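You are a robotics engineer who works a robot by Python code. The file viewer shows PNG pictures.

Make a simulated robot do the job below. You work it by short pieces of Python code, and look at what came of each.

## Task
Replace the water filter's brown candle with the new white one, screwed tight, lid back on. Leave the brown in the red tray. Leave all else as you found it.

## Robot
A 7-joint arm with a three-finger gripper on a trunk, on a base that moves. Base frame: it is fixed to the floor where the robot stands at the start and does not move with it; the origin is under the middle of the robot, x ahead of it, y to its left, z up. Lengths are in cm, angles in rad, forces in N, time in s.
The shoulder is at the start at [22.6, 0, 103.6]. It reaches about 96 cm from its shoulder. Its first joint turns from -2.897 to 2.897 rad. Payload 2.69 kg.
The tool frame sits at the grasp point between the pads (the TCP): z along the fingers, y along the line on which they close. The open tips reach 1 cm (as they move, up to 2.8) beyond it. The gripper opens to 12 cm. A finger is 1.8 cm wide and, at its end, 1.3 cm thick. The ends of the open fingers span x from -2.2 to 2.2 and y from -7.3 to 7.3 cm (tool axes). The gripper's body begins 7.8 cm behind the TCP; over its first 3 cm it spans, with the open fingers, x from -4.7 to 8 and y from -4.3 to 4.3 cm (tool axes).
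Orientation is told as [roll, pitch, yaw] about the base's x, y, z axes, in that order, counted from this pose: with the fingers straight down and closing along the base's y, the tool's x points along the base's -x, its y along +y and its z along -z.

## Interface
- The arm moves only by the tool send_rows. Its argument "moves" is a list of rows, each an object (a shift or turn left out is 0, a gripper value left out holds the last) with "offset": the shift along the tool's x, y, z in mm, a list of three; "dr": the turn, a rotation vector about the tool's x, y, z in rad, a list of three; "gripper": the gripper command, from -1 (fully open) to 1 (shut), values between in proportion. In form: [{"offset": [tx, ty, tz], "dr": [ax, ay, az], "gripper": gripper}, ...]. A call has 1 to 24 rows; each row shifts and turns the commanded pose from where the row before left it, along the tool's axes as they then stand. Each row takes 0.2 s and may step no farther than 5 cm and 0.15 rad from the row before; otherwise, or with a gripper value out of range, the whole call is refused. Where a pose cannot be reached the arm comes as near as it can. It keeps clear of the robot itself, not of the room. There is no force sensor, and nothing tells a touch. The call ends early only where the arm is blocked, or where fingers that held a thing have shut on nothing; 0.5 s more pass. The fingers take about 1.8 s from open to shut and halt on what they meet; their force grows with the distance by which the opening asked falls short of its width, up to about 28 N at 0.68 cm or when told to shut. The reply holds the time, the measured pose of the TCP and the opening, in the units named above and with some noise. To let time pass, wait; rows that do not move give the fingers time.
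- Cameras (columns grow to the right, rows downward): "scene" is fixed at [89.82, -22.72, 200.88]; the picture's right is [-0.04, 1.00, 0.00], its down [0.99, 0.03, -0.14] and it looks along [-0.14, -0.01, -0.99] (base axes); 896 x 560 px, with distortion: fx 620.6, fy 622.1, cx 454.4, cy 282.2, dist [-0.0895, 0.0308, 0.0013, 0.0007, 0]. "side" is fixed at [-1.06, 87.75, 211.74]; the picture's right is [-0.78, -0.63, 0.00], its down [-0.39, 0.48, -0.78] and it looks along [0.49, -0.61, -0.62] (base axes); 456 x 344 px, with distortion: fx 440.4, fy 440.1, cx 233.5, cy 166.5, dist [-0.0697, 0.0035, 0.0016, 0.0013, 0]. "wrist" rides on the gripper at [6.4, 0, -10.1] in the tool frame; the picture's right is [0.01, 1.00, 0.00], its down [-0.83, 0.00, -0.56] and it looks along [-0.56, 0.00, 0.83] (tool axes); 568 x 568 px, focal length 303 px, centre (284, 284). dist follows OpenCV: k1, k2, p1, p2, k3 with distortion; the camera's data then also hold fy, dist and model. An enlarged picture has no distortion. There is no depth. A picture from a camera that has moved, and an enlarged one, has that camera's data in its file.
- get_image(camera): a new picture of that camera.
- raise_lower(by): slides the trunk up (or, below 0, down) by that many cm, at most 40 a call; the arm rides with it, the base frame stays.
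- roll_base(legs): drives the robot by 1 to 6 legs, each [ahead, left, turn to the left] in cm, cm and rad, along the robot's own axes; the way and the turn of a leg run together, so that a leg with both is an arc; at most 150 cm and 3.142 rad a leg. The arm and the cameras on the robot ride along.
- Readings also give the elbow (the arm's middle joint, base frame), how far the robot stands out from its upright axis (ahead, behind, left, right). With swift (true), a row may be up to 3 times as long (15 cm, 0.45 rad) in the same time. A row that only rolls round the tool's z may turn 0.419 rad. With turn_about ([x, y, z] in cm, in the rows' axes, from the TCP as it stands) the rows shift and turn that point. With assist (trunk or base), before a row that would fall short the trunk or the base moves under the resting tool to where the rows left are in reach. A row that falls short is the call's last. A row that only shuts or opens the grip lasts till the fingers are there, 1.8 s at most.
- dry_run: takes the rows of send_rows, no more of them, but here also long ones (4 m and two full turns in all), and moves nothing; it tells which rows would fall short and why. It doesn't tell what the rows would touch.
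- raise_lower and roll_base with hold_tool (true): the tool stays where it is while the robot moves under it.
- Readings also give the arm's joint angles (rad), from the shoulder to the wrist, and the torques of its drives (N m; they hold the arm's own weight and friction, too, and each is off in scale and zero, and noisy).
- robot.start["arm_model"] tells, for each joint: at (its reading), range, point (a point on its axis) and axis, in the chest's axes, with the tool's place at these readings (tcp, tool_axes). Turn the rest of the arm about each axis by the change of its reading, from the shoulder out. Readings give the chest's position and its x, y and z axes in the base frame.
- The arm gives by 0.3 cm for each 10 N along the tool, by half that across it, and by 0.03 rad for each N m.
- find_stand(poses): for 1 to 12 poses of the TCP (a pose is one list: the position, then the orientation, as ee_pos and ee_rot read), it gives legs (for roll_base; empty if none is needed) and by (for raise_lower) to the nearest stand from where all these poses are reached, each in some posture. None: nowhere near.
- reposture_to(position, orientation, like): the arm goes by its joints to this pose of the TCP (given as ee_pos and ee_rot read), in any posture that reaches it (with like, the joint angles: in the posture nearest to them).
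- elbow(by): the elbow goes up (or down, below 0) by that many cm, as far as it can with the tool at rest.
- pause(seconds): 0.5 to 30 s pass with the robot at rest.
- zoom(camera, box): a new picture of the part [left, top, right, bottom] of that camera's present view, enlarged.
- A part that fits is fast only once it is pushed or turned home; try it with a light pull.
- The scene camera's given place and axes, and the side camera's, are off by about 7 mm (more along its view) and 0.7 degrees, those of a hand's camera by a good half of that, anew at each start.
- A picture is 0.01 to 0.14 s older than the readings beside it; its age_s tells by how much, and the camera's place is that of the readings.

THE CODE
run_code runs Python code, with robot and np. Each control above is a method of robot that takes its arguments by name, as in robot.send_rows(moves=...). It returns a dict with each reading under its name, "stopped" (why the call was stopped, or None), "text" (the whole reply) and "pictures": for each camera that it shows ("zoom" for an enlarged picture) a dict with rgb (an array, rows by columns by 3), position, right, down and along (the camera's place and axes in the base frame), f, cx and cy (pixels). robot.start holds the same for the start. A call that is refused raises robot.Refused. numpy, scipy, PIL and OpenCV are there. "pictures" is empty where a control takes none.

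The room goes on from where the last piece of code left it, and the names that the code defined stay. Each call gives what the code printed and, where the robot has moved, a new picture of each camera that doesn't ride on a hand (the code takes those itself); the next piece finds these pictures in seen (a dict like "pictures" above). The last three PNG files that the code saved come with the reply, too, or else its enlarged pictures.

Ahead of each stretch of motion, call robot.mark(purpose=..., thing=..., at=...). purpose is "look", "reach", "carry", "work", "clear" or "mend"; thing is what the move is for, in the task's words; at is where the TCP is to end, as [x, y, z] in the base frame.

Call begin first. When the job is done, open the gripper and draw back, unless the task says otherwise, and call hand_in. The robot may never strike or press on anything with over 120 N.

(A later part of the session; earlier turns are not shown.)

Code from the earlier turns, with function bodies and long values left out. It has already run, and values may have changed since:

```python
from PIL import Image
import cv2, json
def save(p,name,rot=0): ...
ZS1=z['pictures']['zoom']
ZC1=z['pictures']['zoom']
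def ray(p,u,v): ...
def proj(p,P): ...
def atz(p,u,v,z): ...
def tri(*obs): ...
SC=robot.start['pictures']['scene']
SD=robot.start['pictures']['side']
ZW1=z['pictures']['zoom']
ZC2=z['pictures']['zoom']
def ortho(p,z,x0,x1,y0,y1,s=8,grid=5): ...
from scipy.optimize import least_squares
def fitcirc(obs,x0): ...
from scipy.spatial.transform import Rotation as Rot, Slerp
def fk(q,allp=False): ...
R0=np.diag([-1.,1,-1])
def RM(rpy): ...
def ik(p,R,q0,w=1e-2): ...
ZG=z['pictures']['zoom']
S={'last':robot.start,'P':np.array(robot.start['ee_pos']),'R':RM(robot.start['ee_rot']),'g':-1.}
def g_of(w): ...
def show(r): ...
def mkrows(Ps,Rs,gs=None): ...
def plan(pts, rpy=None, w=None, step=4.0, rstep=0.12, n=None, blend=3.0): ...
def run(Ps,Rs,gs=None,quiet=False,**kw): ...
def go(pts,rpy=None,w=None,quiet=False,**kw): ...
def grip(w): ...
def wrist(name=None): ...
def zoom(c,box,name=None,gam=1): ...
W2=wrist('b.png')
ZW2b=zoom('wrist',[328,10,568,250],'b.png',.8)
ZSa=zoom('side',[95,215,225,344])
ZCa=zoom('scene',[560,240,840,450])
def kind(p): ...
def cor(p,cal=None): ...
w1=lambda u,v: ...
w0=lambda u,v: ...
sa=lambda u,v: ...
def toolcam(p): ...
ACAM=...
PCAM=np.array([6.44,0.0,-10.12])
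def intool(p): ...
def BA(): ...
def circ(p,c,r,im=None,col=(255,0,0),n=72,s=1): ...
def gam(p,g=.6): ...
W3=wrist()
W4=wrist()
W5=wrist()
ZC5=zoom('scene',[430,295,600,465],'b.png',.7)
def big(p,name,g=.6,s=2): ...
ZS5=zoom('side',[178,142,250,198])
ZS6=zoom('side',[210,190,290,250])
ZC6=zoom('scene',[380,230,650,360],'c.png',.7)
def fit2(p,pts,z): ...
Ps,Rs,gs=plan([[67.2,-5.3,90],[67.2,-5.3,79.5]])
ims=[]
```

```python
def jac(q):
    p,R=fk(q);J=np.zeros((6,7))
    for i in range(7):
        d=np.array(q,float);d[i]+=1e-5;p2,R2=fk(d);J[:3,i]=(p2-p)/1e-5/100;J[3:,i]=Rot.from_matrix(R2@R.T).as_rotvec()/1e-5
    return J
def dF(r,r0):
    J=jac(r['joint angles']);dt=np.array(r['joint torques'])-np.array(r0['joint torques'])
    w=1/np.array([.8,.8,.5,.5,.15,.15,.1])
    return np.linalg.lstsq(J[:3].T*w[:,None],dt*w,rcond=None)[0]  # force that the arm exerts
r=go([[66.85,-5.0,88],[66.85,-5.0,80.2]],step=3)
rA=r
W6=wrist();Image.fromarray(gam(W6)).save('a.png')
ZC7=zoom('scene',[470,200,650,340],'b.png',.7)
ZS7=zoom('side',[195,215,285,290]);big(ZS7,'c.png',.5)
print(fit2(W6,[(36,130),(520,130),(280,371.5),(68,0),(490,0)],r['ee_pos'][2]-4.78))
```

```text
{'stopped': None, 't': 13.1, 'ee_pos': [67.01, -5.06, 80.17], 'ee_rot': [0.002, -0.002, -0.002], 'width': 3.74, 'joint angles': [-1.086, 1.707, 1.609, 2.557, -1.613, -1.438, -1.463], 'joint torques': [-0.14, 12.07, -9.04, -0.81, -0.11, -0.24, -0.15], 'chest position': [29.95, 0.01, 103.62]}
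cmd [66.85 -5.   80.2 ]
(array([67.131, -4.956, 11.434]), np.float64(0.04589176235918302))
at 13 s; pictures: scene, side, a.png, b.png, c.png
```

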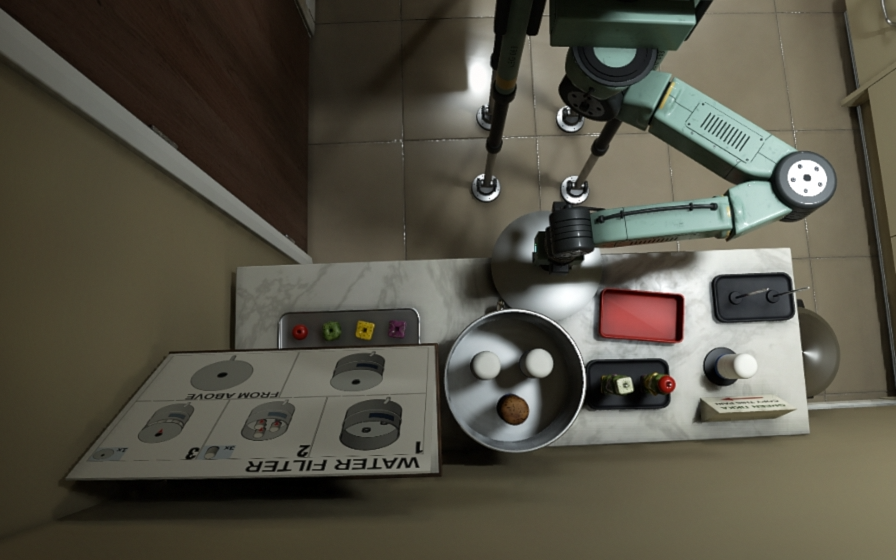

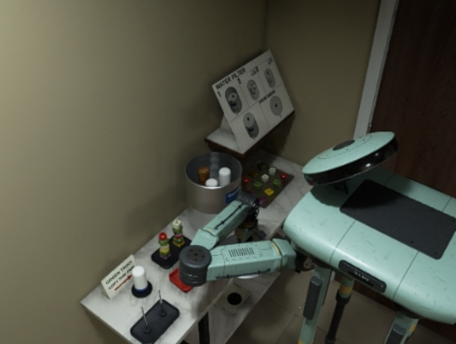

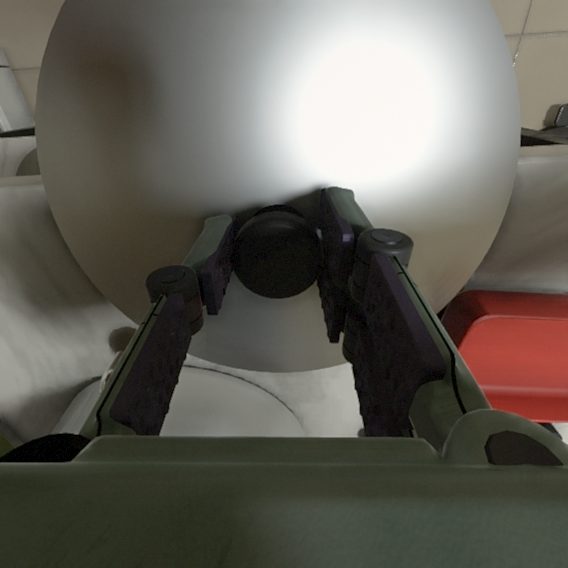

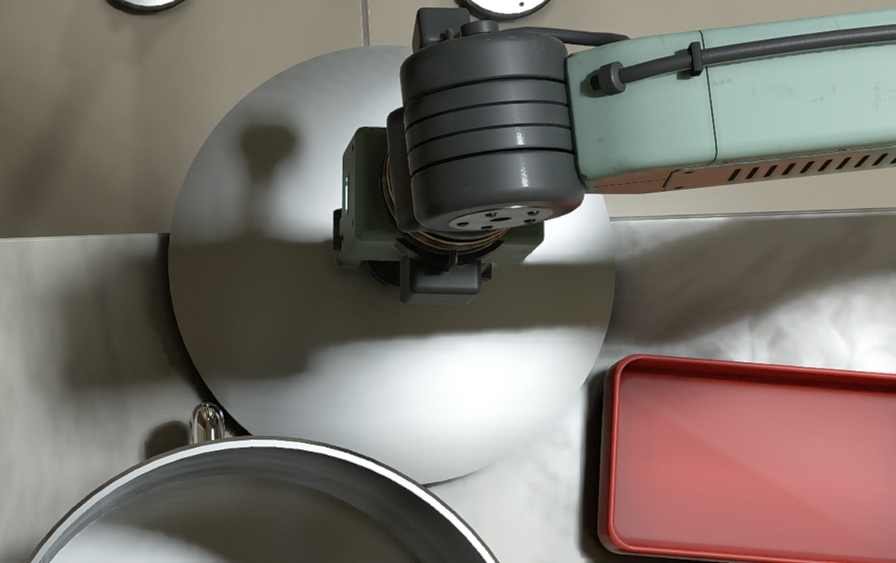

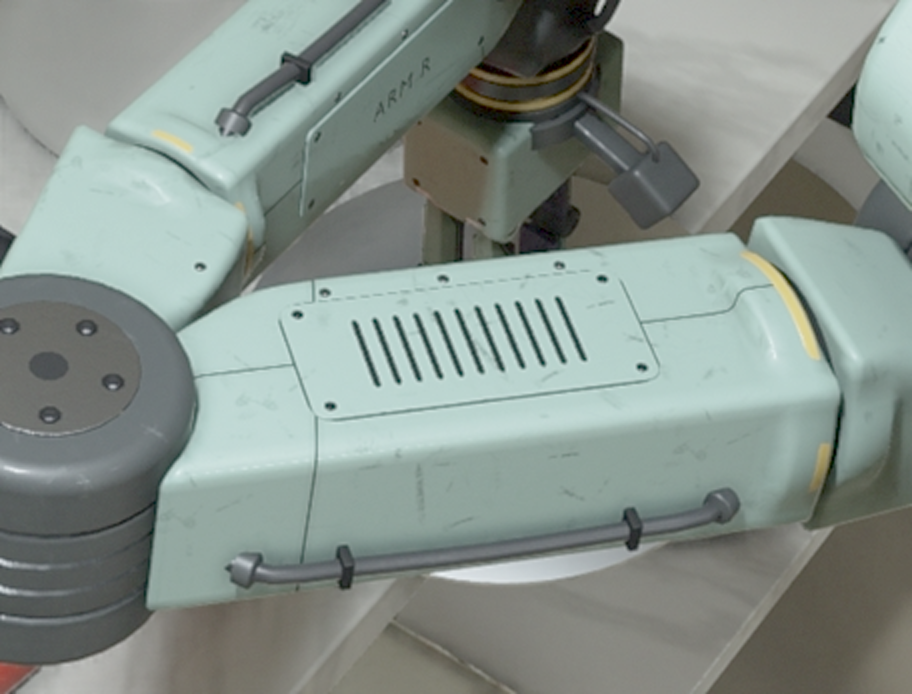

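```python
for zz in [79.65,79.35,79.05]:
    r=go([[67.15,-5.1,zz]],n=2,quiet=True);f=dF(r,rA);print(zz,r['ee_pos'],r['ee_rot'],r['joint torques'],f)
    if f[2]<-5 or r['ee_pos'][2]-zz>.15:break
W7=wrist();Image.fromarray(gam(W7)).save('a.png')
ZC8=zoom('scene',[470,200,650,340],'b.png',.7)
```

```text
79.65 [67.23, -5.08, 79.62] [0.004, -0.002, -0.002] [-1.32, 11.57, -8.1, 0.18, 0.02, -0.21, -0.07] [ 0.026  0.001 -3.879]
79.35 [67.24, -5.07, 79.62] [0.004, -0.004, -0.002] [-0.39, 10.77, -5.53, 0.67, -0.31, -0.03, -0.28] [ -1.174  -0.922 -13.043]
at 15 s; pictures: scene, side, a.png, b.png
```

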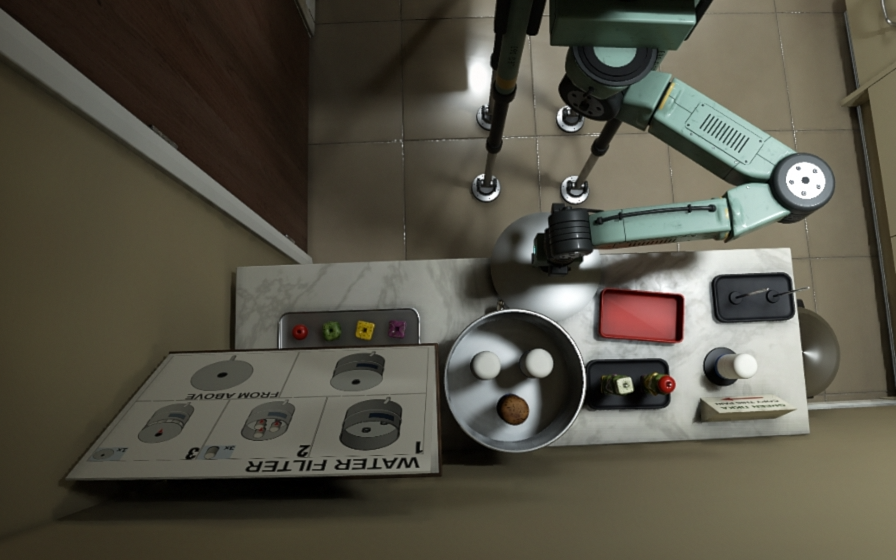

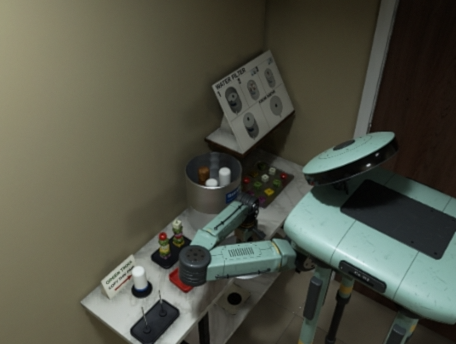

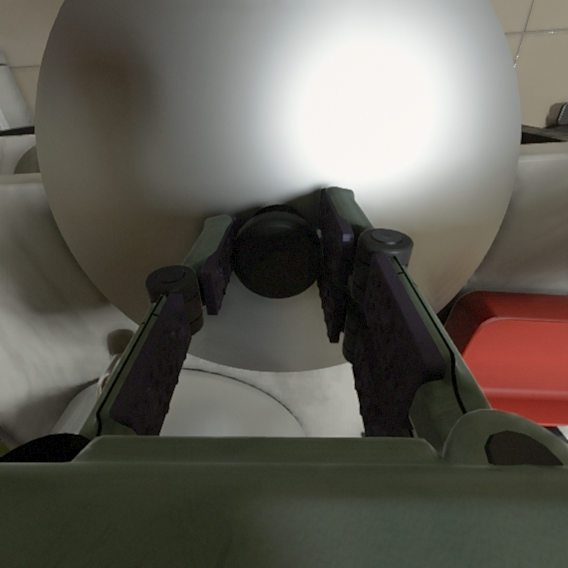

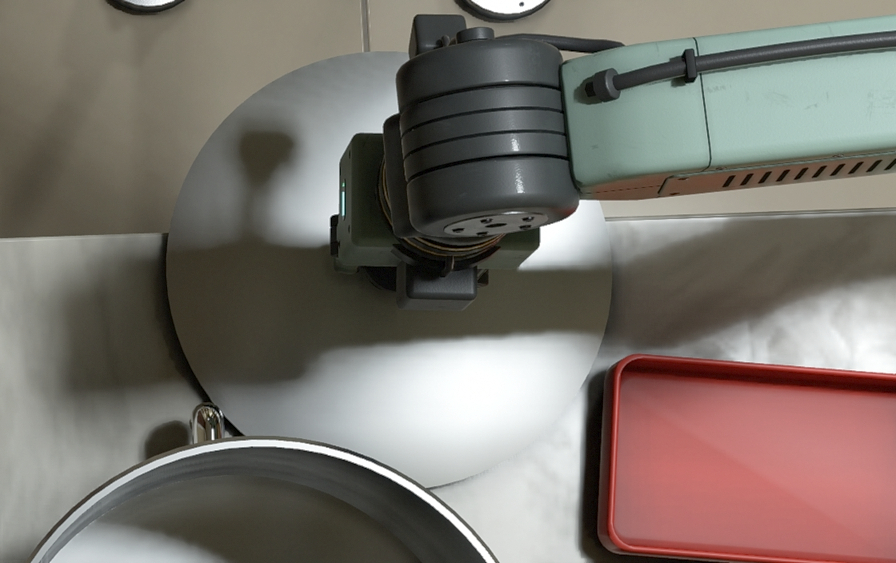

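```python
LIDDOWN=np.array(r['ee_pos'])
def sil(p,u,v,c,R,zt,rf,zb=-1e3):
    o,d=ray(cor(p),u,v);t0=(np.array([c[0],c[1],zt])-o)@d
    t=t0+np.linspace(-8,22,1500);P=o+t[:,None]*d
    a=np.hypot(P[:,0]-c[0],P[:,1]-c[1])-(R-rf);b=P[:,2]-(zt-rf)
    s=np.hypot(np.maximum(a,0),np.maximum(b,0))+np.minimum(np.maximum(a,b),0)-rf
    return np.maximum(s,zb-P[:,2]).min()
def fitc(obs,x0,L=9):
    r=least_squares(lambda q:[sil(p,u,v,q[:2],q[2],q[3],q[4],q[3]-L) for p,u,v in obs]+[(q[4]-1.2)*.1],x0);return r.x,r.fun
h=lambda p,u,v:(p,(u-.5)/2,(v-.5)/2)
print('brown',fitc([(ZC5,493.5,381),(ZC5,447,429),(ZC5,481,414),(ZC5,476,343),h(ZS5,257,360),h(ZS5,403,360),h(ZS5,330,298),h(ZS5,262,480),h(ZS5,405,440),h(ZS5,275,321),h(ZS5,384,317)],[95.3,-14.3,2.35,100,1.2]))
print('whiteR',fitc([(ZC5,573,224),(ZC5,526,176),(ZC5,526,272),h(ZS5,353,520),h(ZS5,427,455),h(ZS5,501,503)],[87.3,-10,2.35,100,1.2]))
print('whiteL',fitc([(ZC5,399,230),(ZC5,351,182),(ZC5,351,278),h(ZS5,518,380),h(ZS5,590,315)],[87.3,-18,2.35,100,1.2]))
NEWOBS=[(ZC2,577,270),(ZC2,500,197),(ZC2,500,343),(ZW1,274,432),(ZW1,211,380),(ZW1,337,380),(ZW1,205,270),(ZW1,322,270),w1(658,813),w1(606,765),w1(711,765),h(ZSa,346,269),h(ZSa,310,300),h(ZSa,383,298),(ZW2b,520,420),(ZW2b,500,317),(ZW2b,450,399)]
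print('new',fitc(NEWOBS,[87,31,2.35,86,1.2]))
print('rim',fitcirc([(cor(ZC5),213,280),(cor(ZC5),683,282),(cor(ZC5),448,43),(cor(ZC5),448,520),h(cor(ZS5),92,360),h(cor(ZS5),460,123),h(cor(ZS5),430,573),h(cor(ZS5),200,513)],[90,-13,102,11.3]))
print('holder',fitcirc([(cor(ZW1),166,208),(cor(ZW1),347,205),(cor(ZW1),258,140),(cor(ZC2),256,272),(cor(ZC2),365,162),(cor(ZC2),370,384),(cor(ZW2b),360,352),(cor(ZW2b),446,277),(cor(ZW2b),400,402)],[87,31,74.5,4.2]))
print('blue top',fitcirc([(cor(ZW1),260,210),(cor(ZW1),205,255),(cor(ZW1),319,255),(cor(ZC2),335,270),(cor(ZW2b),409,367)],[87,31,77,2.35]))
print('blue bot',fitcirc([(cor(ZW1),260,195),(cor(ZW1),202,245),(cor(ZW1),321,245),(cor(ZC2),320,270),(cor(ZW2b),398,365)],[87,31,77,2.35]))
ZC9=zoom('scene',[462,345,562,440],'a.png',.6)
ZS9=zoom('side',[110,255,170,305]);big(ZS9,'b.png',.5)
ZS10=zoom('side',[178,147,250,217]);big(ZS10,'c.png',.6)
```

```text
brown (array([ 95.323, -13.463,   2.393,  99.732,   1.473]), array([-0.013, -0.031, -0.012, -0.007,  0.011,  0.007,  0.012,  0.055,
       -0.013, -0.023,  0.017,  0.027]))
whiteR (array([87.547, -9.522,  2.382, 99.66 ,  1.418]), array([-0.031,  0.024, -0.015,  0.032,  0.008, -0.017,  0.022]))
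whiteL (array([ 88.074, -18.248,   2.389,  99.664,   1.261]), array([-0.023,  0.007, -0.022,  0.036,  0.002,  0.006]))
new (array([86.997, 31.578,  2.401, 85.842,  1.608]), array([ 0.024,  0.047, -0.061,  0.023, -0.043,  0.047, -0.022,  0.067,
       -0.098, -0.013, -0.089,  0.032,  0.001,  0.072,  0.024, -0.104,
        0.097,  0.041]))
rim (array([ 90.278, -13.708, 101.705,  11.408]), array([-0.062, -0.079, -0.024, -0.045,  0.01 ,  0.098,  0.075,  0.027]))
holder (array([87.014, 31.551, 74.404,  3.966]), array([ 0.007,  0.075,  0.006,  0.07 ,  0.056, -0.103,  0.002, -0.144,
        0.03 ]))
blue top (array([87.068, 31.644, 77.173,  2.432]), array([-0.009, -0.02 ,  0.005,  0.039, -0.015]))
blue bot (array([87.164, 31.69 , 76.222,  2.589]), array([-0.016, -0.033,  0.008,  0.063, -0.022]))
at 15 s; pictures: a.png, b.png, c.png
```

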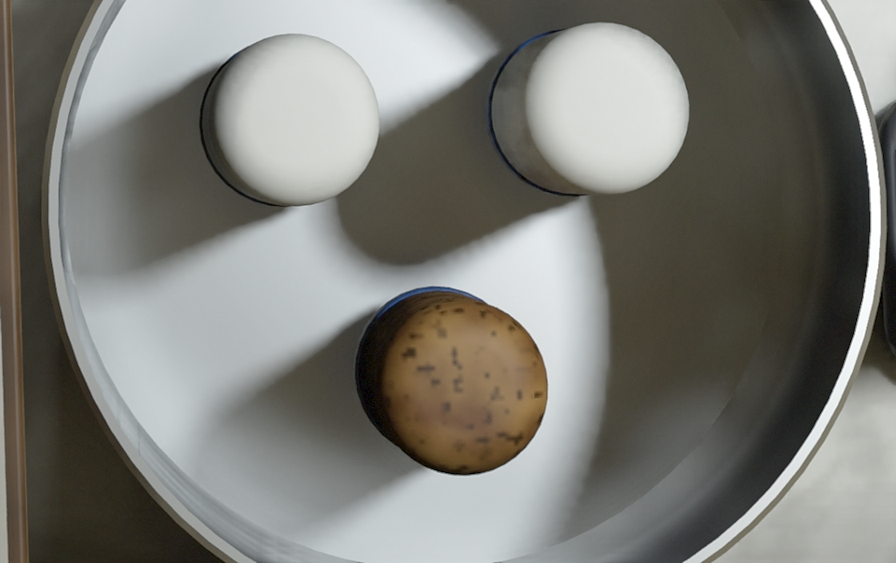

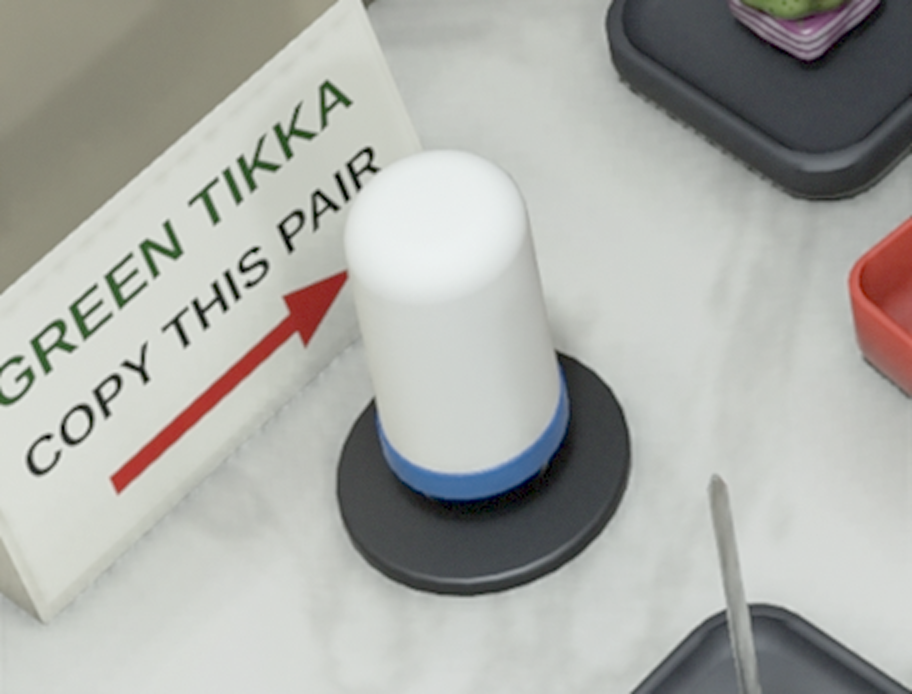

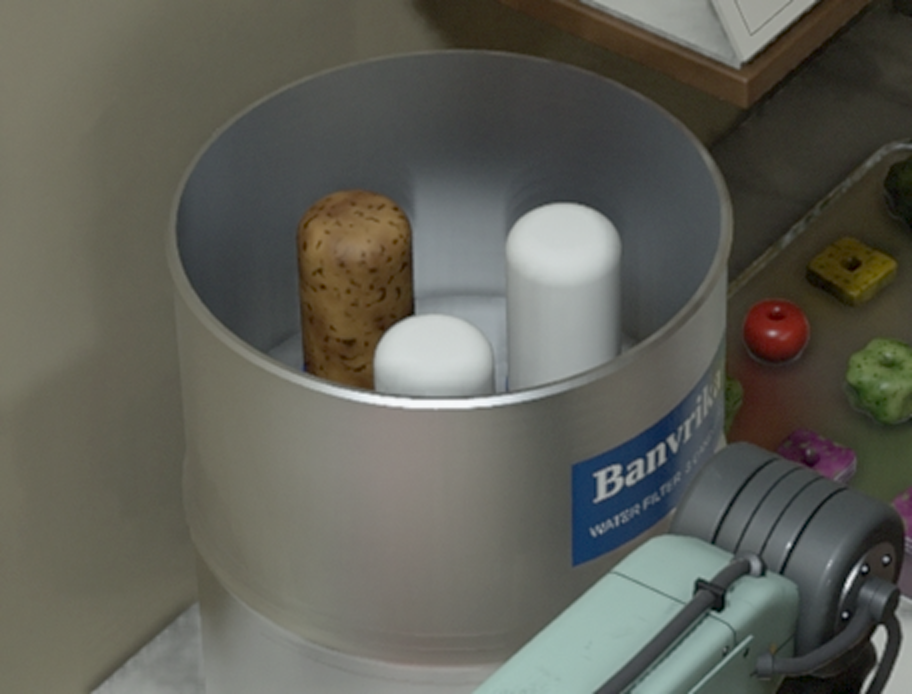

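```python
def atx(p,u,v,x):
    o,d=ray(p,u,v);return o+d*(x-o[0])/d[0]
T2=cor(intool(W2));T4=cor(intool(W4))
for x in [2.2,2.4,2.6]:
    print(x,atx(T2,449,243,x),atx(T2,481,246,x),atx(T4,385,238,x),atx(T4,413,241,x),'thumb',atx(T2,111,281,x-1.3),atx(T2,83,284,x-1.3))
# knuckle end and camera body from the side view at the earlier pose
P5=np.array([66.34,-5.32,101.12])
def T(P): return R0.T@(P-P5)
print('knuckle',T(tri((cor(W5),385,238),h(cor(ZS6),444,246))[0]))
for uv in [(706,35),(640,96),(584,45),(702,48)]:
    o,d=ray(*h(cor(ZS6),*uv))
    print(uv,[T(o+d*(y+P5[1]-o[1])/d[1]) for y in (-1.2,1.2)])
P0=np.array(robot.start['ee_pos'])
for uv in [(457,81),(519,81),(427,134)]:
    print([R0.T@(atz(cor(ZG),*uv,P0[2]+z)-P0) for z in (11,13)])
print('wall',tri((cor(SC),441,476),(cor(ZS1),157,29)),tri((cor(SC),438,474),(cor(SD),212,85)))
print('inner rim',fit2(ZC5,[(224,280),(672,282),(448,55),(448,508)],101.7))
```

```text
2.2 [ 2.2    4.876 -2.349] [ 2.2    5.669 -2.526] [ 2.2    3.184 -2.043] [ 2.2    3.918 -2.233] thumb [ 0.9   -4.902 -2.375] [ 0.9   -5.65  -2.545]
2.4 [ 2.4    4.627 -2.766] [ 2.4    5.377 -2.933] [ 2.4    3.027 -2.476] [ 2.4    3.722 -2.655] thumb [ 1.1   -4.693 -2.682] [ 1.1   -5.41  -2.845]
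2.6 [ 2.6    4.379 -3.182] [ 2.6    5.085 -3.34 ] [ 2.6    2.871 -2.909] [ 2.6    3.525 -3.078] thumb [ 1.3   -4.483 -2.988] [ 1.3   -5.171 -3.145]
knuckle [ 2.48  3.07 -2.48]
(706, 35) [array([  8.683,  -1.2  , -11.68 ]), array([ 10.174,   1.2  , -14.199])]
(640, 96) [array([ 6.541, -1.2  , -7.984]), array([  8.086,   1.2  , -10.597])]
(584, 45) [array([ 4.402, -1.2  , -8.823]), array([  6.001,   1.2  , -11.415])]
(702, 48) [array([  8.583,  -1.2  , -11.107]), array([ 10.076,   1.2  , -13.64 ])]
[array([  9.266,  -0.46 , -11.   ]), array([  8.204,  -1.687, -13.   ])]
[array([  9.32 ,   1.785, -11.   ]), array([  8.257,   0.502, -13.   ])]
[array([  7.192,  -1.667, -11.   ]), array([  6.183,  -2.864, -13.   ])]
wall (array([105.14, -25.09, 103.89]), [0.03, 0.03]) (array([100.41, -25.02, 131.06]), [0.29, 0.29])
inner rim (array([ 90.286, -13.715,  10.804]), np.float64(0.0030427490402225033))
at 15 s; pictures: none, as the robot has not moved
```

```python
robot.mark(purpose='clear',thing="water filter's lid",at=[67.15,-5.1,85])
r=grip(5.7)
W8=wrist();Image.fromarray(gam(W8)).save('c.png')
BR=np.array([95.32,-13.46])
robot.mark(purpose='reach',thing='brown candle',at=[95.32,-13.46,97.8])
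Ps1,Rs1,_=plan([[67.15,-5.1,86],[74,-7,109],[*BR,109],[*BR,105.5]],step=4,blend=5)
n=len(Ps1);f=np.clip((np.arange(n)-1.)/(n-4),0,1)
f=np.clip(f,0,1)
Rs1=[RM([0,0,-2.2*x]) for x in f]
print(n,np.diff(f).max()*2.2)
if np.diff(f).max()*2.2>.148:
    Ps1,_,_=plan([[67.15,-5.1,86],[74,-7,109],[*BR,109],[*BR,105.5]],n=20,blend=5)
    n=20;f=np.clip((np.arange(n)-1.)/(n-4),0,1);Rs1=[RM([0,0,-2.2*x]) for x in f]
d=robot.dry_run(moves=mkrows(Ps1,Rs1))['text'];print(d)
if 'every row' in d:
    r=run(Ps1,Rs1)
    W9=wrist();im=circ(W9,[*BR,98.3],2.39,gam(W9),n=24);circ(W9,[90.286,-13.715,101.7],10.8,im);Image.fromarray(im).save('a.png')
    ZW9=zoom('wrist',[190,110,380,300]);im=circ(ZW9,[*BR,98.3],2.39,gam(ZW9),n=24);Image.fromarray(im).save('b.png')
```

```text
{'stopped': None, 't': 15.3, 'ee_pos': [67.21, -5.09, 79.27], 'ee_rot': [0.003, -0.007, -0.001], 'width': 5.67, 'joint angles': [-1.079, 1.698, 1.637, 2.553, -1.581, -1.431, -1.468], 'joint torques': [-0.2, 11.71, -8.08, -0.45, -0.14, -0.26, -0.22], 'chest position': [29.94, 0.01, 103.62]}
16 0.18333333333333343
every row is in reach
{'stopped': None, 't': 19.7, 'ee_pos': [95.13, -13.62, 105.52], 'ee_rot': [-0.006, 0.002, -2.201], 'width': 5.67, 'joint angles': [-0.426, 1.901, 1.306, 1.258, -1.819, -1.918, 1.286], 'joint torques': [-0.71, 20.63, -10.17, -1.31, 0.1, -0.08, -0.26], 'chest position': [29.94, 0.01, 103.65]}
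cmd [ 95.32 -13.46 105.5 ]
at 20 s; pictures: scene, side, c.png, a.png, b.png
```

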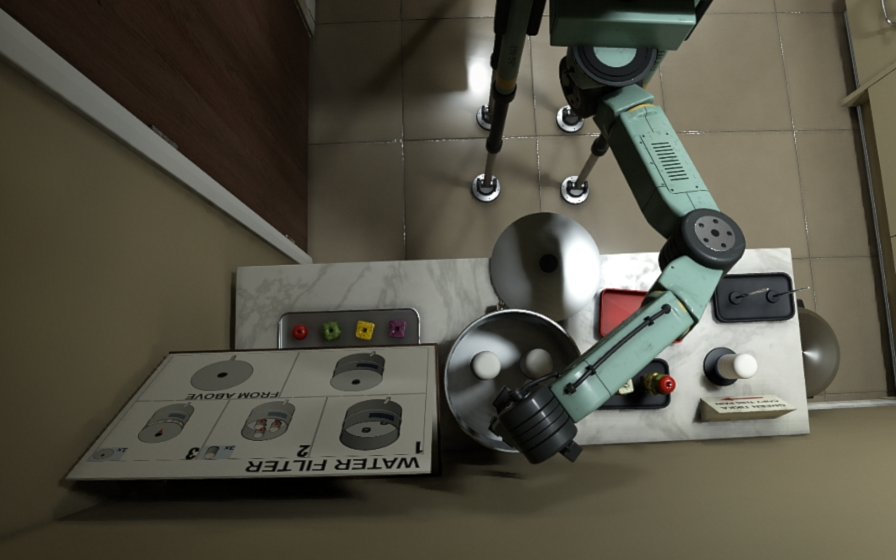

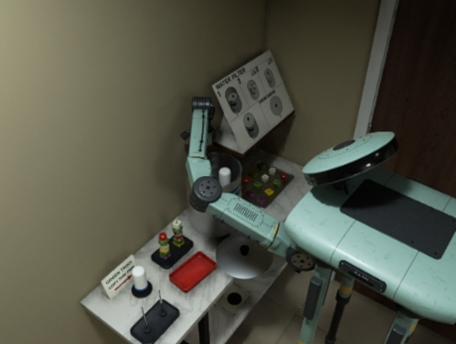

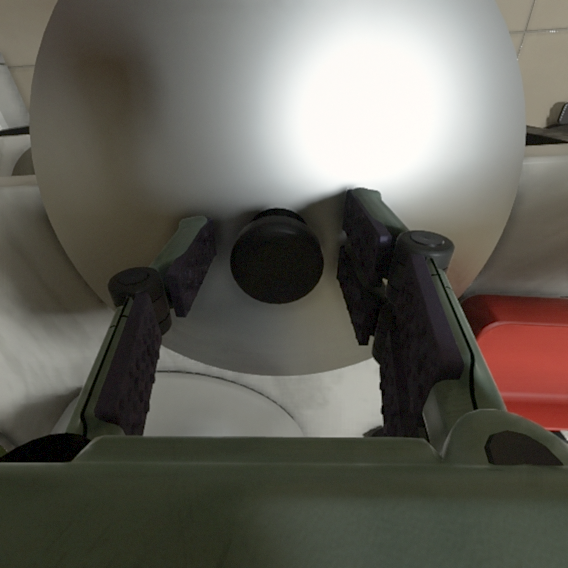

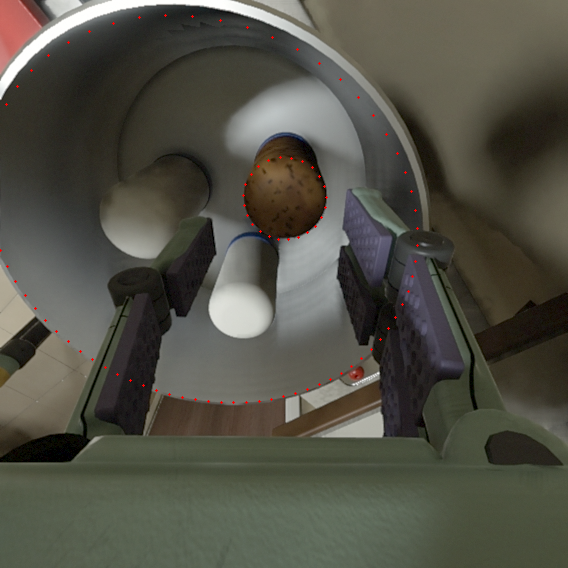

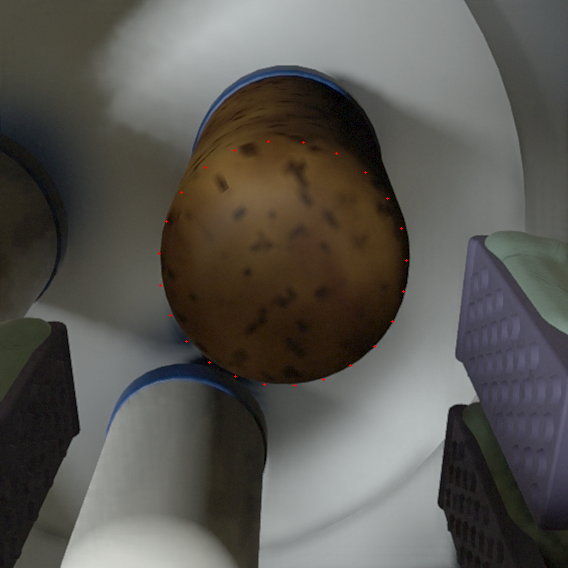

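```python
def toolpose(p):
    R=toolcam(p)@ACAM.T;R=Rot.from_matrix(R).as_matrix()
    return p['position']-R@PCAM, Rot.from_matrix(R@R0).as_euler('xyz')
print(toolpose(W9),toolpose(W8),toolpose(W3),toolpose(W5))
BROBS=[(ZC5,493.5,381),(ZC5,447,429),(ZC5,481,414),(ZC5,476,343),h(ZS5,257,360),h(ZS5,403,360),h(ZS5,330,298)]
print(fitc(BROBS+[(ZW9,161,258),(ZW9,409.5,255),(ZW9,285,383.5),(ZW9,196,352),(ZW9,374,346),(ZW9,192,160),(ZW9,381,158)],[95.3,-13.5,2.35,100,1.2]))
print(fit2(ZW9,[(161,258),(409.5,255),(285,383.5),(196,352),(374,346)],98.5))
print('collar',fitcirc([(cor(ZW9),287,65),(cor(ZW9),194,148),(cor(ZW9),222,93),(cor(ZW9),350,92),(cor(ZC9),430,286),(cor(ZC9),355,368),(cor(ZC9),378,312)],[95.3,-13.5,90,2.5]))
print('floor',fitcirc([(cor(W9),240,45),(cor(W9),118,160),(cor(W9),365,160),(cor(W9),160,73),(cor(ZC5),425,78),(cor(ZC5),622,275),(cor(ZC5),420,481)],[90.3,-13.7,89,10.8]))
```

```text
(array([ 94.975, -13.49 , 105.539]), array([-0.004,  0.003, -2.203])) (array([67.026, -5.116, 79.446]), array([ 0.003, -0.006, -0.002])) (array([ 90.407, -13.943, 110.508]), array([0.002, 0.   , 0.004])) (array([ 66.366,  -5.25 , 101.124]), array([ 0.001, -0.001, -0.   ]))
(array([ 95.364, -13.468,   2.412,  99.931,   1.997]), array([ 0.008, -0.066, -0.016,  0.022, -0.006,  0.021,  0.038, -0.007,
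        0.032, -0.078,  0.037, -0.021, -0.014,  0.058,  0.08 ]))
(array([ 95.408, -13.403,   2.374]), np.float64(0.051459459670210705))
collar (array([ 95.375, -13.407,  89.566,   2.513]), array([ 0.004, -0.008, -0.032,  0.029,  0.043, -0.03 , -0.005]))
floor (array([ 90.425, -13.801,  88.385,  10.976]), array([ 0.165,  0.019,  0.088,  0.001,  0.014, -0.118, -0.168]))
at 20 s; pictures: none, as the robot has not moved
```

```python
S['P']=np.array([95.03,-13.56,105.5])
BR=np.array([95.36,-13.44])
r=go([[*BR,103],[*BR,97.8]],rpy=[0.004,-0.002,-2.2],step=2,blend=1)
W10=wrist();Image.fromarray(gam(W10)).save('a.png')
ZW10=zoom('wrist',[170,190,390,410]);im=circ(ZW10,[*BR,98.3],2.39,gam(ZW10),n=24);Image.fromarray(im).save('b.png')
print(toolpose(W10))
```

```text
{'stopped': None, 't': 21.4, 'ee_pos': [95.7, -13.36, 97.63], 'ee_rot': [0.009, -0.001, -2.203], 'width': 5.67, 'joint angles': [-0.475, 1.784, 1.358, 1.384, -1.744, -1.808, 1.25], 'joint torques': [-0.55, 21.01, -10.16, -1.03, -0.12, -0.16, -0.06], 'chest position': [29.94, 0.01, 103.61]}
cmd [ 95.36 -13.44  97.8 ]
(array([ 95.738, -13.335,  97.801]), array([ 0.009,  0.003, -2.202]))
at 21 s; pictures: scene, side, a.png, b.png
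```

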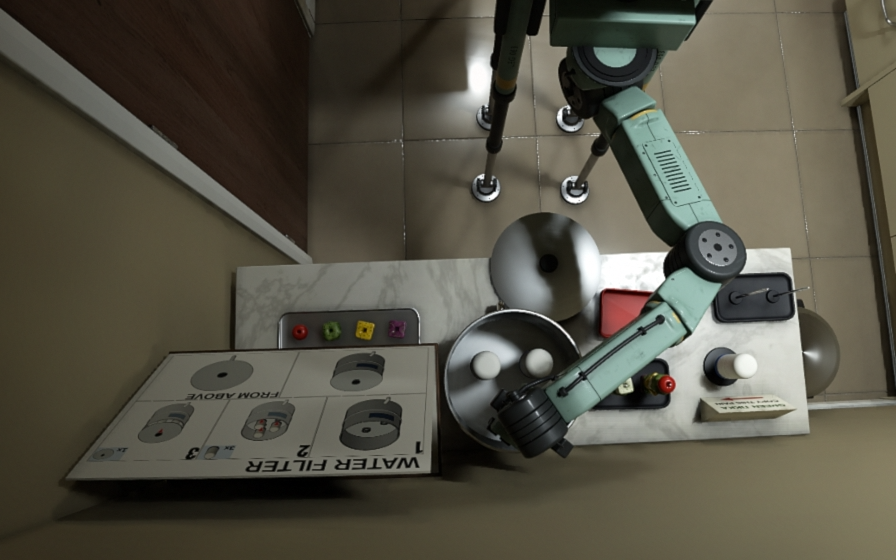

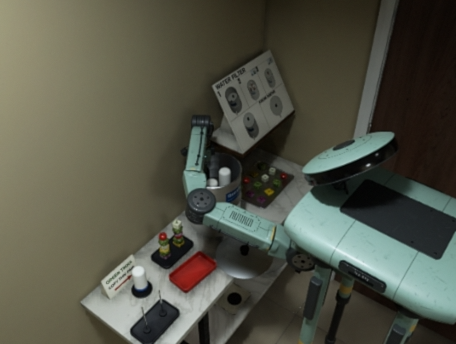

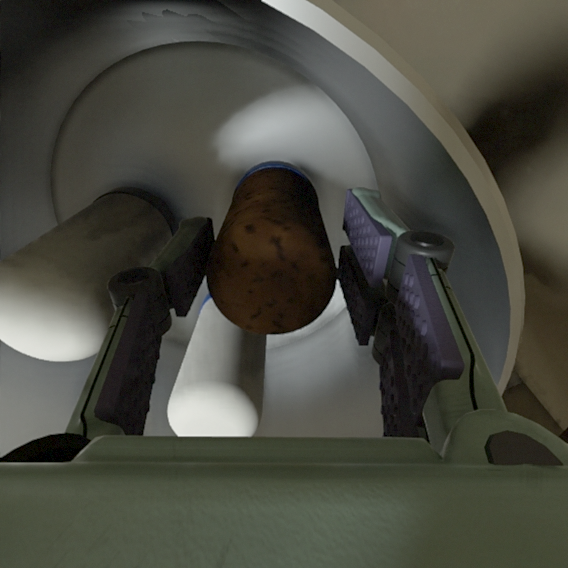

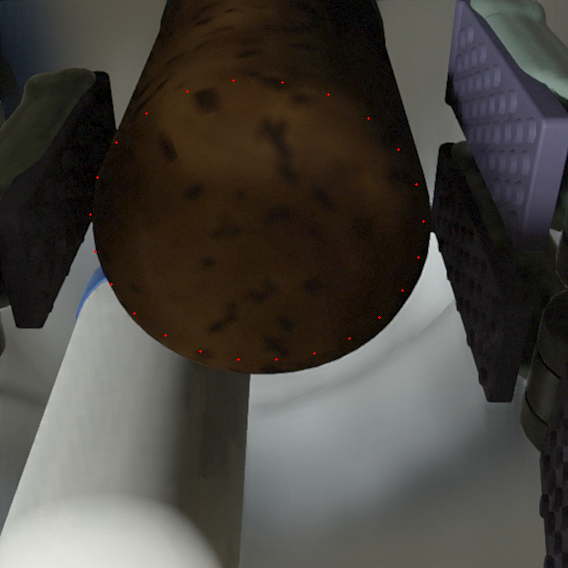

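```python
O9=[(ZW9,161,258),(ZW9,409.5,255),(ZW9,285,383.5),(ZW9,196,352),(ZW9,374,346),(ZW9,192,160),(ZW9,381,158)]
O10=[(ZW10,93,220),(ZW10,431,215),(ZW10,262,374),(ZW10,135,317),(ZW10,394,316),(ZW10,140,77),(ZW10,398,85)]
print(fitc(BROBS+O9+O10,[95.3,-13.5,2.35,100,1.2]))
def fitxy(obs,zt,rf=1.6,R=2.39,x0=None):
    r=least_squares(lambda q:[sil(p,u,v,q[:2],R,zt,rf,zt-9) for p,u,v in obs],BR if x0 is None else x0);return r.x,r.fun
print(fitxy(O10,99.75),fitxy(O9,99.75))
print(fit2(W10,[(273,160.5),(243,176),(305,176)],89.57), proj(cor(W10),[95.375+2.51*.588,-13.407+2.51*.809,89.57]))
```

```text
(array([ 95.386, -13.491,   2.441,  99.856,   2.038]), array([ 0.015, -0.106, -0.027,  0.029, -0.022, -0.   ,  0.076,  0.008,
       -0.016, -0.065,  0.066, -0.04 , -0.012,  0.003,  0.022,  0.071,
       -0.052, -0.043,  0.031,  0.002,  0.068,  0.084]))
(array([ 95.529, -13.37 ]), array([0.034, 0.016, 0.01 , 0.001, 0.016, 0.01 , 0.016])) (array([ 95.424, -13.408]), array([-0.001,  0.012, -0.036,  0.071, -0.008, -0.017,  0.031]))
(array([ 95.481, -13.274,   2.346]), np.float64(3.694200501058731e-11)) [273.636 160.558]
at 21 s; pictures: none, as the robot has not moved
```

```python
S['P']=S['P']+[.2,.04,0]
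r=go([[*BR,97.8]],rpy=[0.0,-0.002,-2.2],w=0,n=4)
Wg=wrist();rG=r
robot.mark(purpose='work',thing='brown candle',at=[*BR,98])
def twist(a,rate=.3,dz=0,g=None):
    n=max(1,int(np.ceil(abs(a)/rate)));
    Rs=[Rot.from_rotvec([0,0,a*(i+1)/n]).as_matrix()@S['R'] for i in range(n)]
    if dz==0:
        rows=[{'dr':[0,0,-a/n]} for i in range(n)]
        r=robot.send_rows(moves=rows);S['last']=r
        if r['stopped']: print('STOPPED',r['text']);S['R']=RM(r['ee_rot']);S['P']=np.array(r['ee_pos'])
        else: S['R']=S['R']@Rot.from_rotvec([0,0,-a]).as_matrix()
        show(r);return r
    return run([S['P']+[0,0,dz*(i+1)/n] for i in range(n)],Rs)
r=twist(1.0,.2)
print(dF(r,rG))
W11=wrist();Image.fromarray(np.hstack([gam(Wg,.5),gam(W11,.5)])).save('a.png')
```

```text
{'stopped': None, 't': 23.1, 'ee_pos': [95.6, -13.28, 97.61], 'ee_rot': [0.005, 0.005, -2.2], 'width': 4.88, 'joint angles': [-0.476, 1.784, 1.356, 1.391, -1.742, -1.813, 1.244], 'joint torques': [1.67, 19.74, -11.05, 1.1, -1.41, -0.06, -0.34], 'chest position': [29.97, 0.03, 103.61]}
cmd [ 95.36 -13.44  97.8 ]
{'stopped': None, 't': 24.4, 'ee_pos': [95.41, -13.33, 97.81], 'ee_rot': [0.005, 0.003, -1.202], 'width': 4.88, 'joint angles': [-0.487, 1.836, 1.417, 1.393, -1.803, -1.765, 0.255], 'joint torques': [1.2, 19.92, -11.26, -1.08, -0.21, 0.96, -0.14], 'chest position': [29.92, 0.03, 103.65]}
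[ 6.922 -0.444  0.372]
at 24 s; pictures: scene, side, a.png
```

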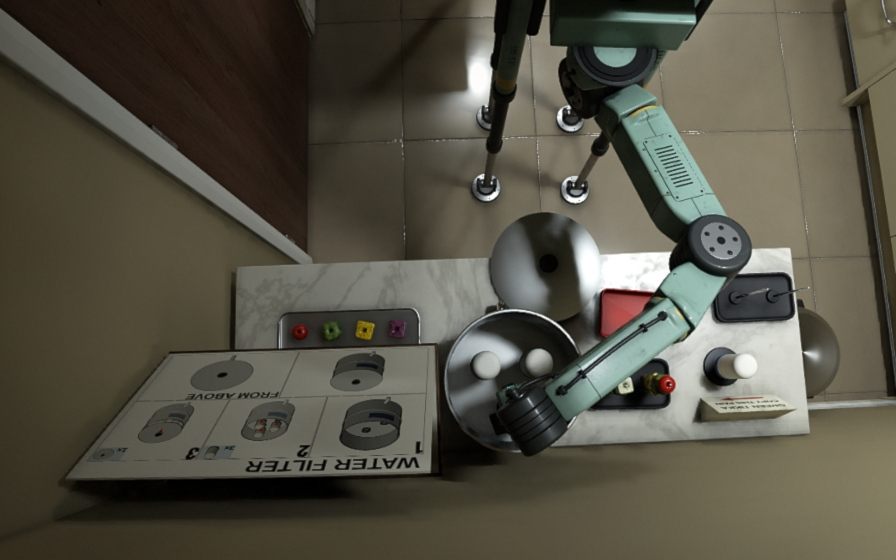

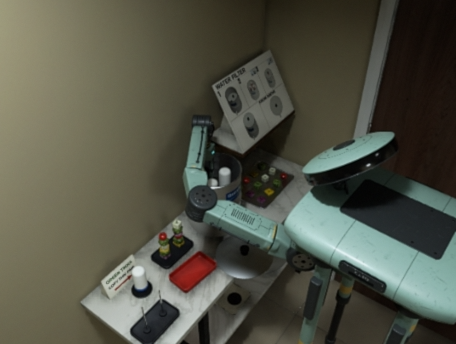

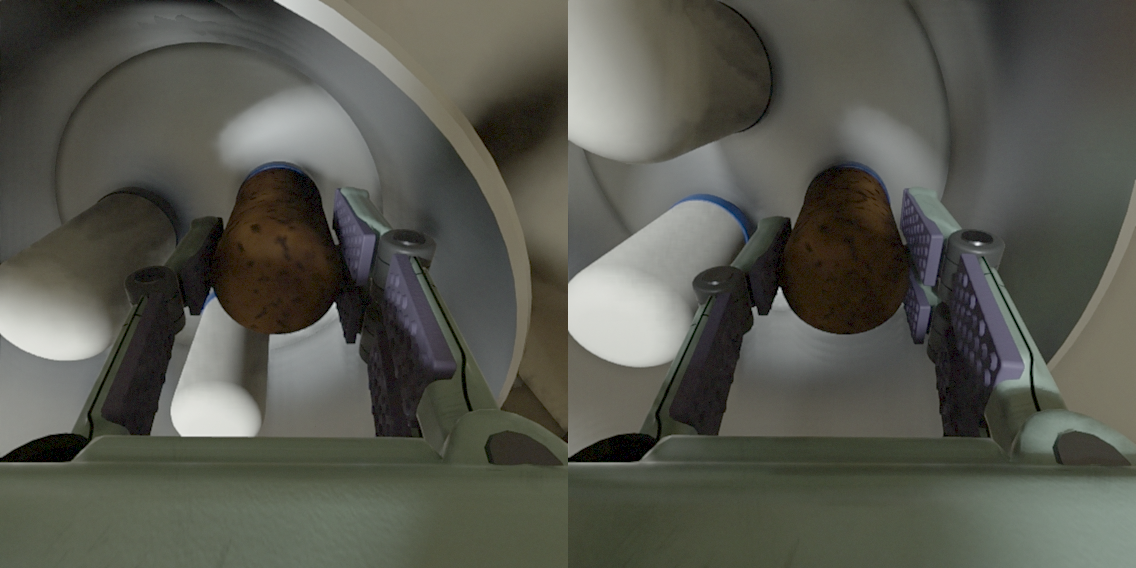

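```python
r1=r
print(robot.dry_run(moves=[{'dr':[0,0,-3.12/12]}]*12)['text'])
r=twist(3.12,.27)
print(dF(r,r1))
W12=wrist();Image.fromarray(np.hstack([gam(W11,.5),gam(W12,.5)])).save('a.png')
print(toolpose(Wg),toolpose(W11),toolpose(W12))
def fkw(r):
    p,R=fk(r['joint angles']);return p+[29.92,0.02,103.64]
print(fkw(rG),fkw(r1),fkw(r))
```

```text
every row is in reach
{'stopped': None, 't': 27.2, 'ee_pos': [95.69, -13.56, 97.88], 'ee_rot': [0.005, 0.004, 1.919], 'width': 4.88, 'joint angles': [-0.489, 1.993, 1.602, 1.377, -1.997, -1.618, -2.81], 'joint torques': [-2.14, 19.28, -7.82, -2.22, -0.02, -1.36, -0.16], 'chest position': [29.87, 0.03, 103.44]}
[-4.929  8.564 -1.721]
(array([ 95.484, -13.288,  97.781]), array([ 0.004,  0.005, -2.201])) (array([ 95.367, -13.274,  97.836]), array([ 0.005,  0.002, -1.205])) (array([ 95.659, -13.508,  97.957]), array([0.004, 0.005, 1.918]))
[ 95.577 -13.457  97.798] [ 95.485 -13.368  97.784] [ 95.599 -13.708  98.028]
at 27 s; pictures: scene, side, a.png
```

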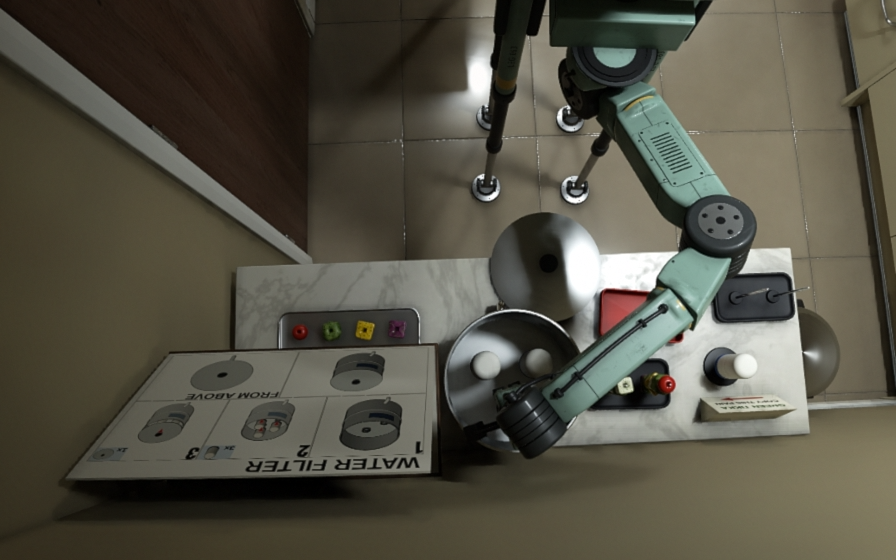

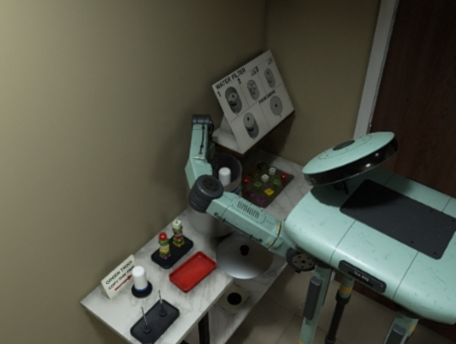

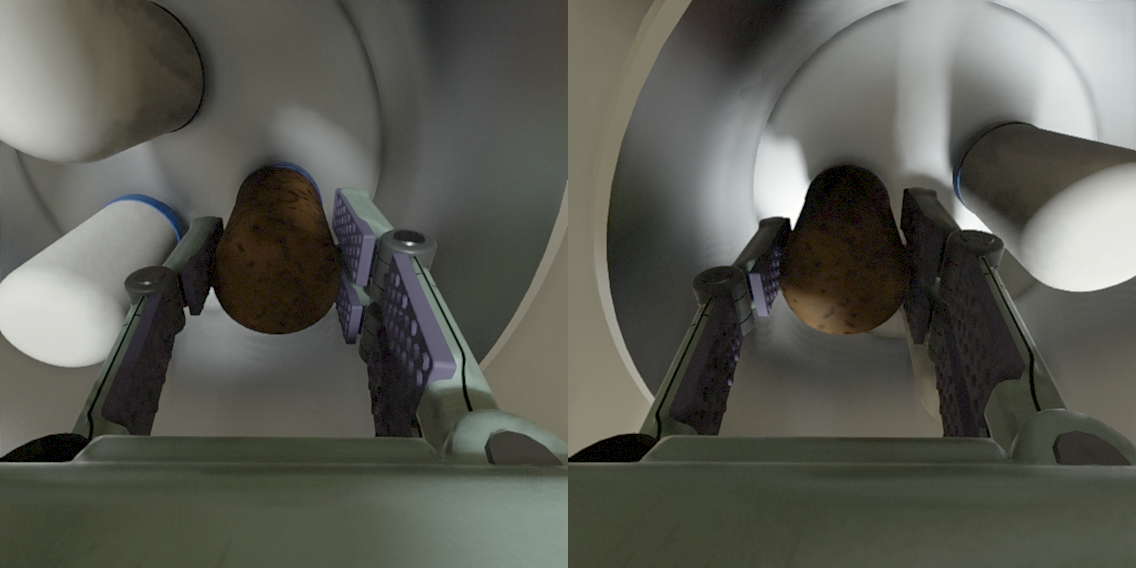

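```python
r2=r
r=go([S['P']+[0,0,.55]],n=2)
print(dF(r,r2),fkw(r))
W13=wrist();print(toolpose(W13));Image.fromarray(np.hstack([gam(W12,.5),gam(W13,.5)])).save('a.png')
```

```text
{'stopped': None, 't': 27.8, 'ee_pos': [95.69, -13.56, 97.88], 'ee_rot': [0.005, 0.004, 1.921], 'width': 4.88, 'joint angles': [-0.49, 1.993, 1.6, 1.379, -1.997, -1.618, -2.812], 'joint torques': [-2.52, 23.29, -11.63, -4.13, 0.21, -1.42, -0.27], 'chest position': [29.91, 0.02, 103.4]}
cmd [ 95.36 -13.44  98.35]
[ 0.6    0.737 10.753] [ 95.55  -13.739  98.069]
(array([ 95.658, -13.506,  97.95 ]), array([0.004, 0.005, 1.919]))
at 28 s; pictures: scene, side, a.png
```

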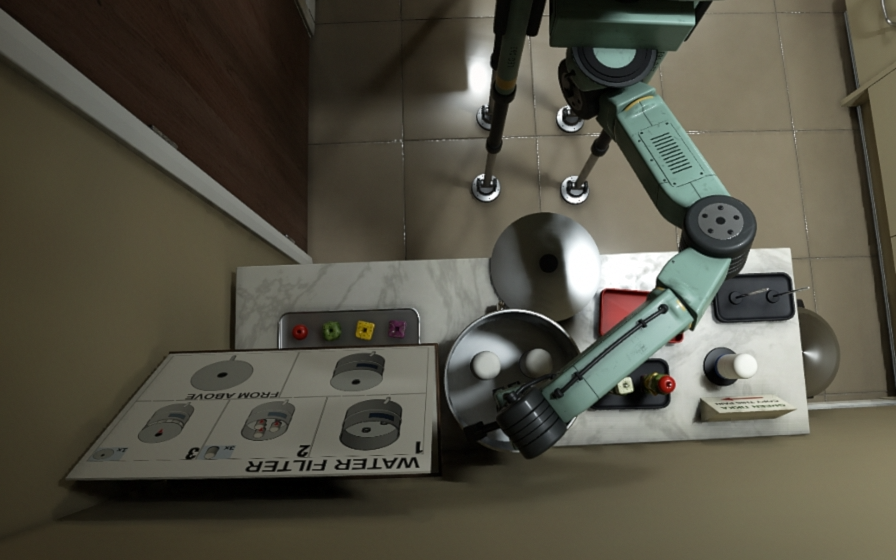

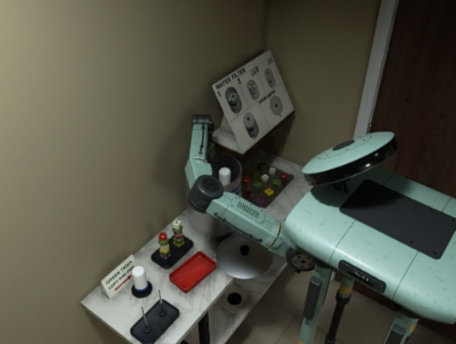

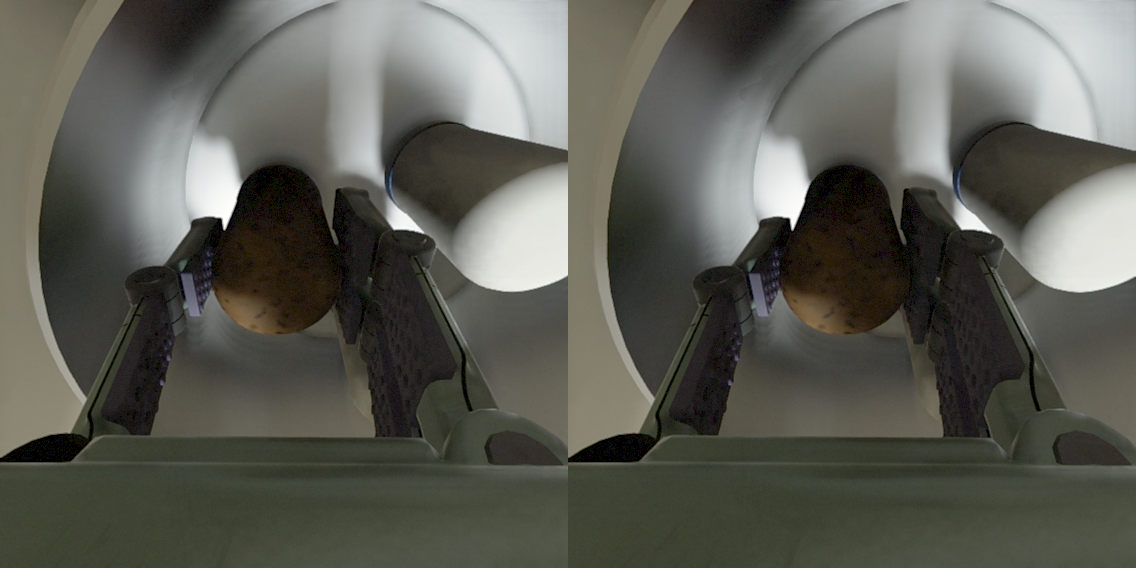

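```python
r=go([S['P']+[0,0,-.35]],w=5.6,n=3)
r=twist(-4.1,.41)
rfree=r
Wf=wrist();ZWf=zoom('wrist',[170,140,390,360],'b.png',.5);print(toolpose(Wf))
r=grip(0);rG2=r;print(dF(r,rfree))
W14=wrist();ZW14=zoom('wrist',[170,140,390,360],'c.png',.5);print(toolpose(W14))
```

```text
{'stopped': None, 't': 29.0, 'ee_pos': [95.5, -13.45, 97.96], 'ee_rot': [0.002, -0.004, 1.919], 'width': 5.6, 'joint angles': [-0.489, 1.995, 1.602, 1.379, -1.993, -1.625, -2.812], 'joint torques': [-0.83, 20.15, -10.47, -3.04, -0.11, -0.24, -0.09], 'chest position': [29.85, 0.05, 103.44]}
cmd [ 95.36 -13.44  98.  ]
{'stopped': None, 't': 31.6, 'ee_pos': [95.49, -13.49, 97.98], 'ee_rot': [0.001, -0.003, -2.184], 'width': 5.6, 'joint angles': [-0.473, 1.798, 1.367, 1.381, -1.765, -1.81, 1.23], 'joint torques': [-0.77, 20.41, -10.53, -1.61, -0.13, -0.14, -0.22], 'chest position': [29.87, 0.07, 103.63]}
(array([ 95.481, -13.285,  98.064]), array([-0.   , -0.002, -2.183]))
{'stopped': None, 't': 32.6, 'ee_pos': [95.49, -13.48, 97.98], 'ee_rot': [-0.001, -0.003, -2.184], 'width': 4.83, 'joint angles': [-0.473, 1.798, 1.367, 1.381, -1.765, -1.81, 1.232], 'joint torques': [-0.89, 20.14, -10.64, -1.45, -0.1, -0.12, -0.16], 'chest position': [29.89, 0.07, 103.63]}
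[ 0.089 -0.041 -0.09 ]
(array([ 95.488, -13.274,  98.058]), array([-0.001, -0.003, -2.185]))
at 33 s; pictures: scene, side, b.png, c.png
```

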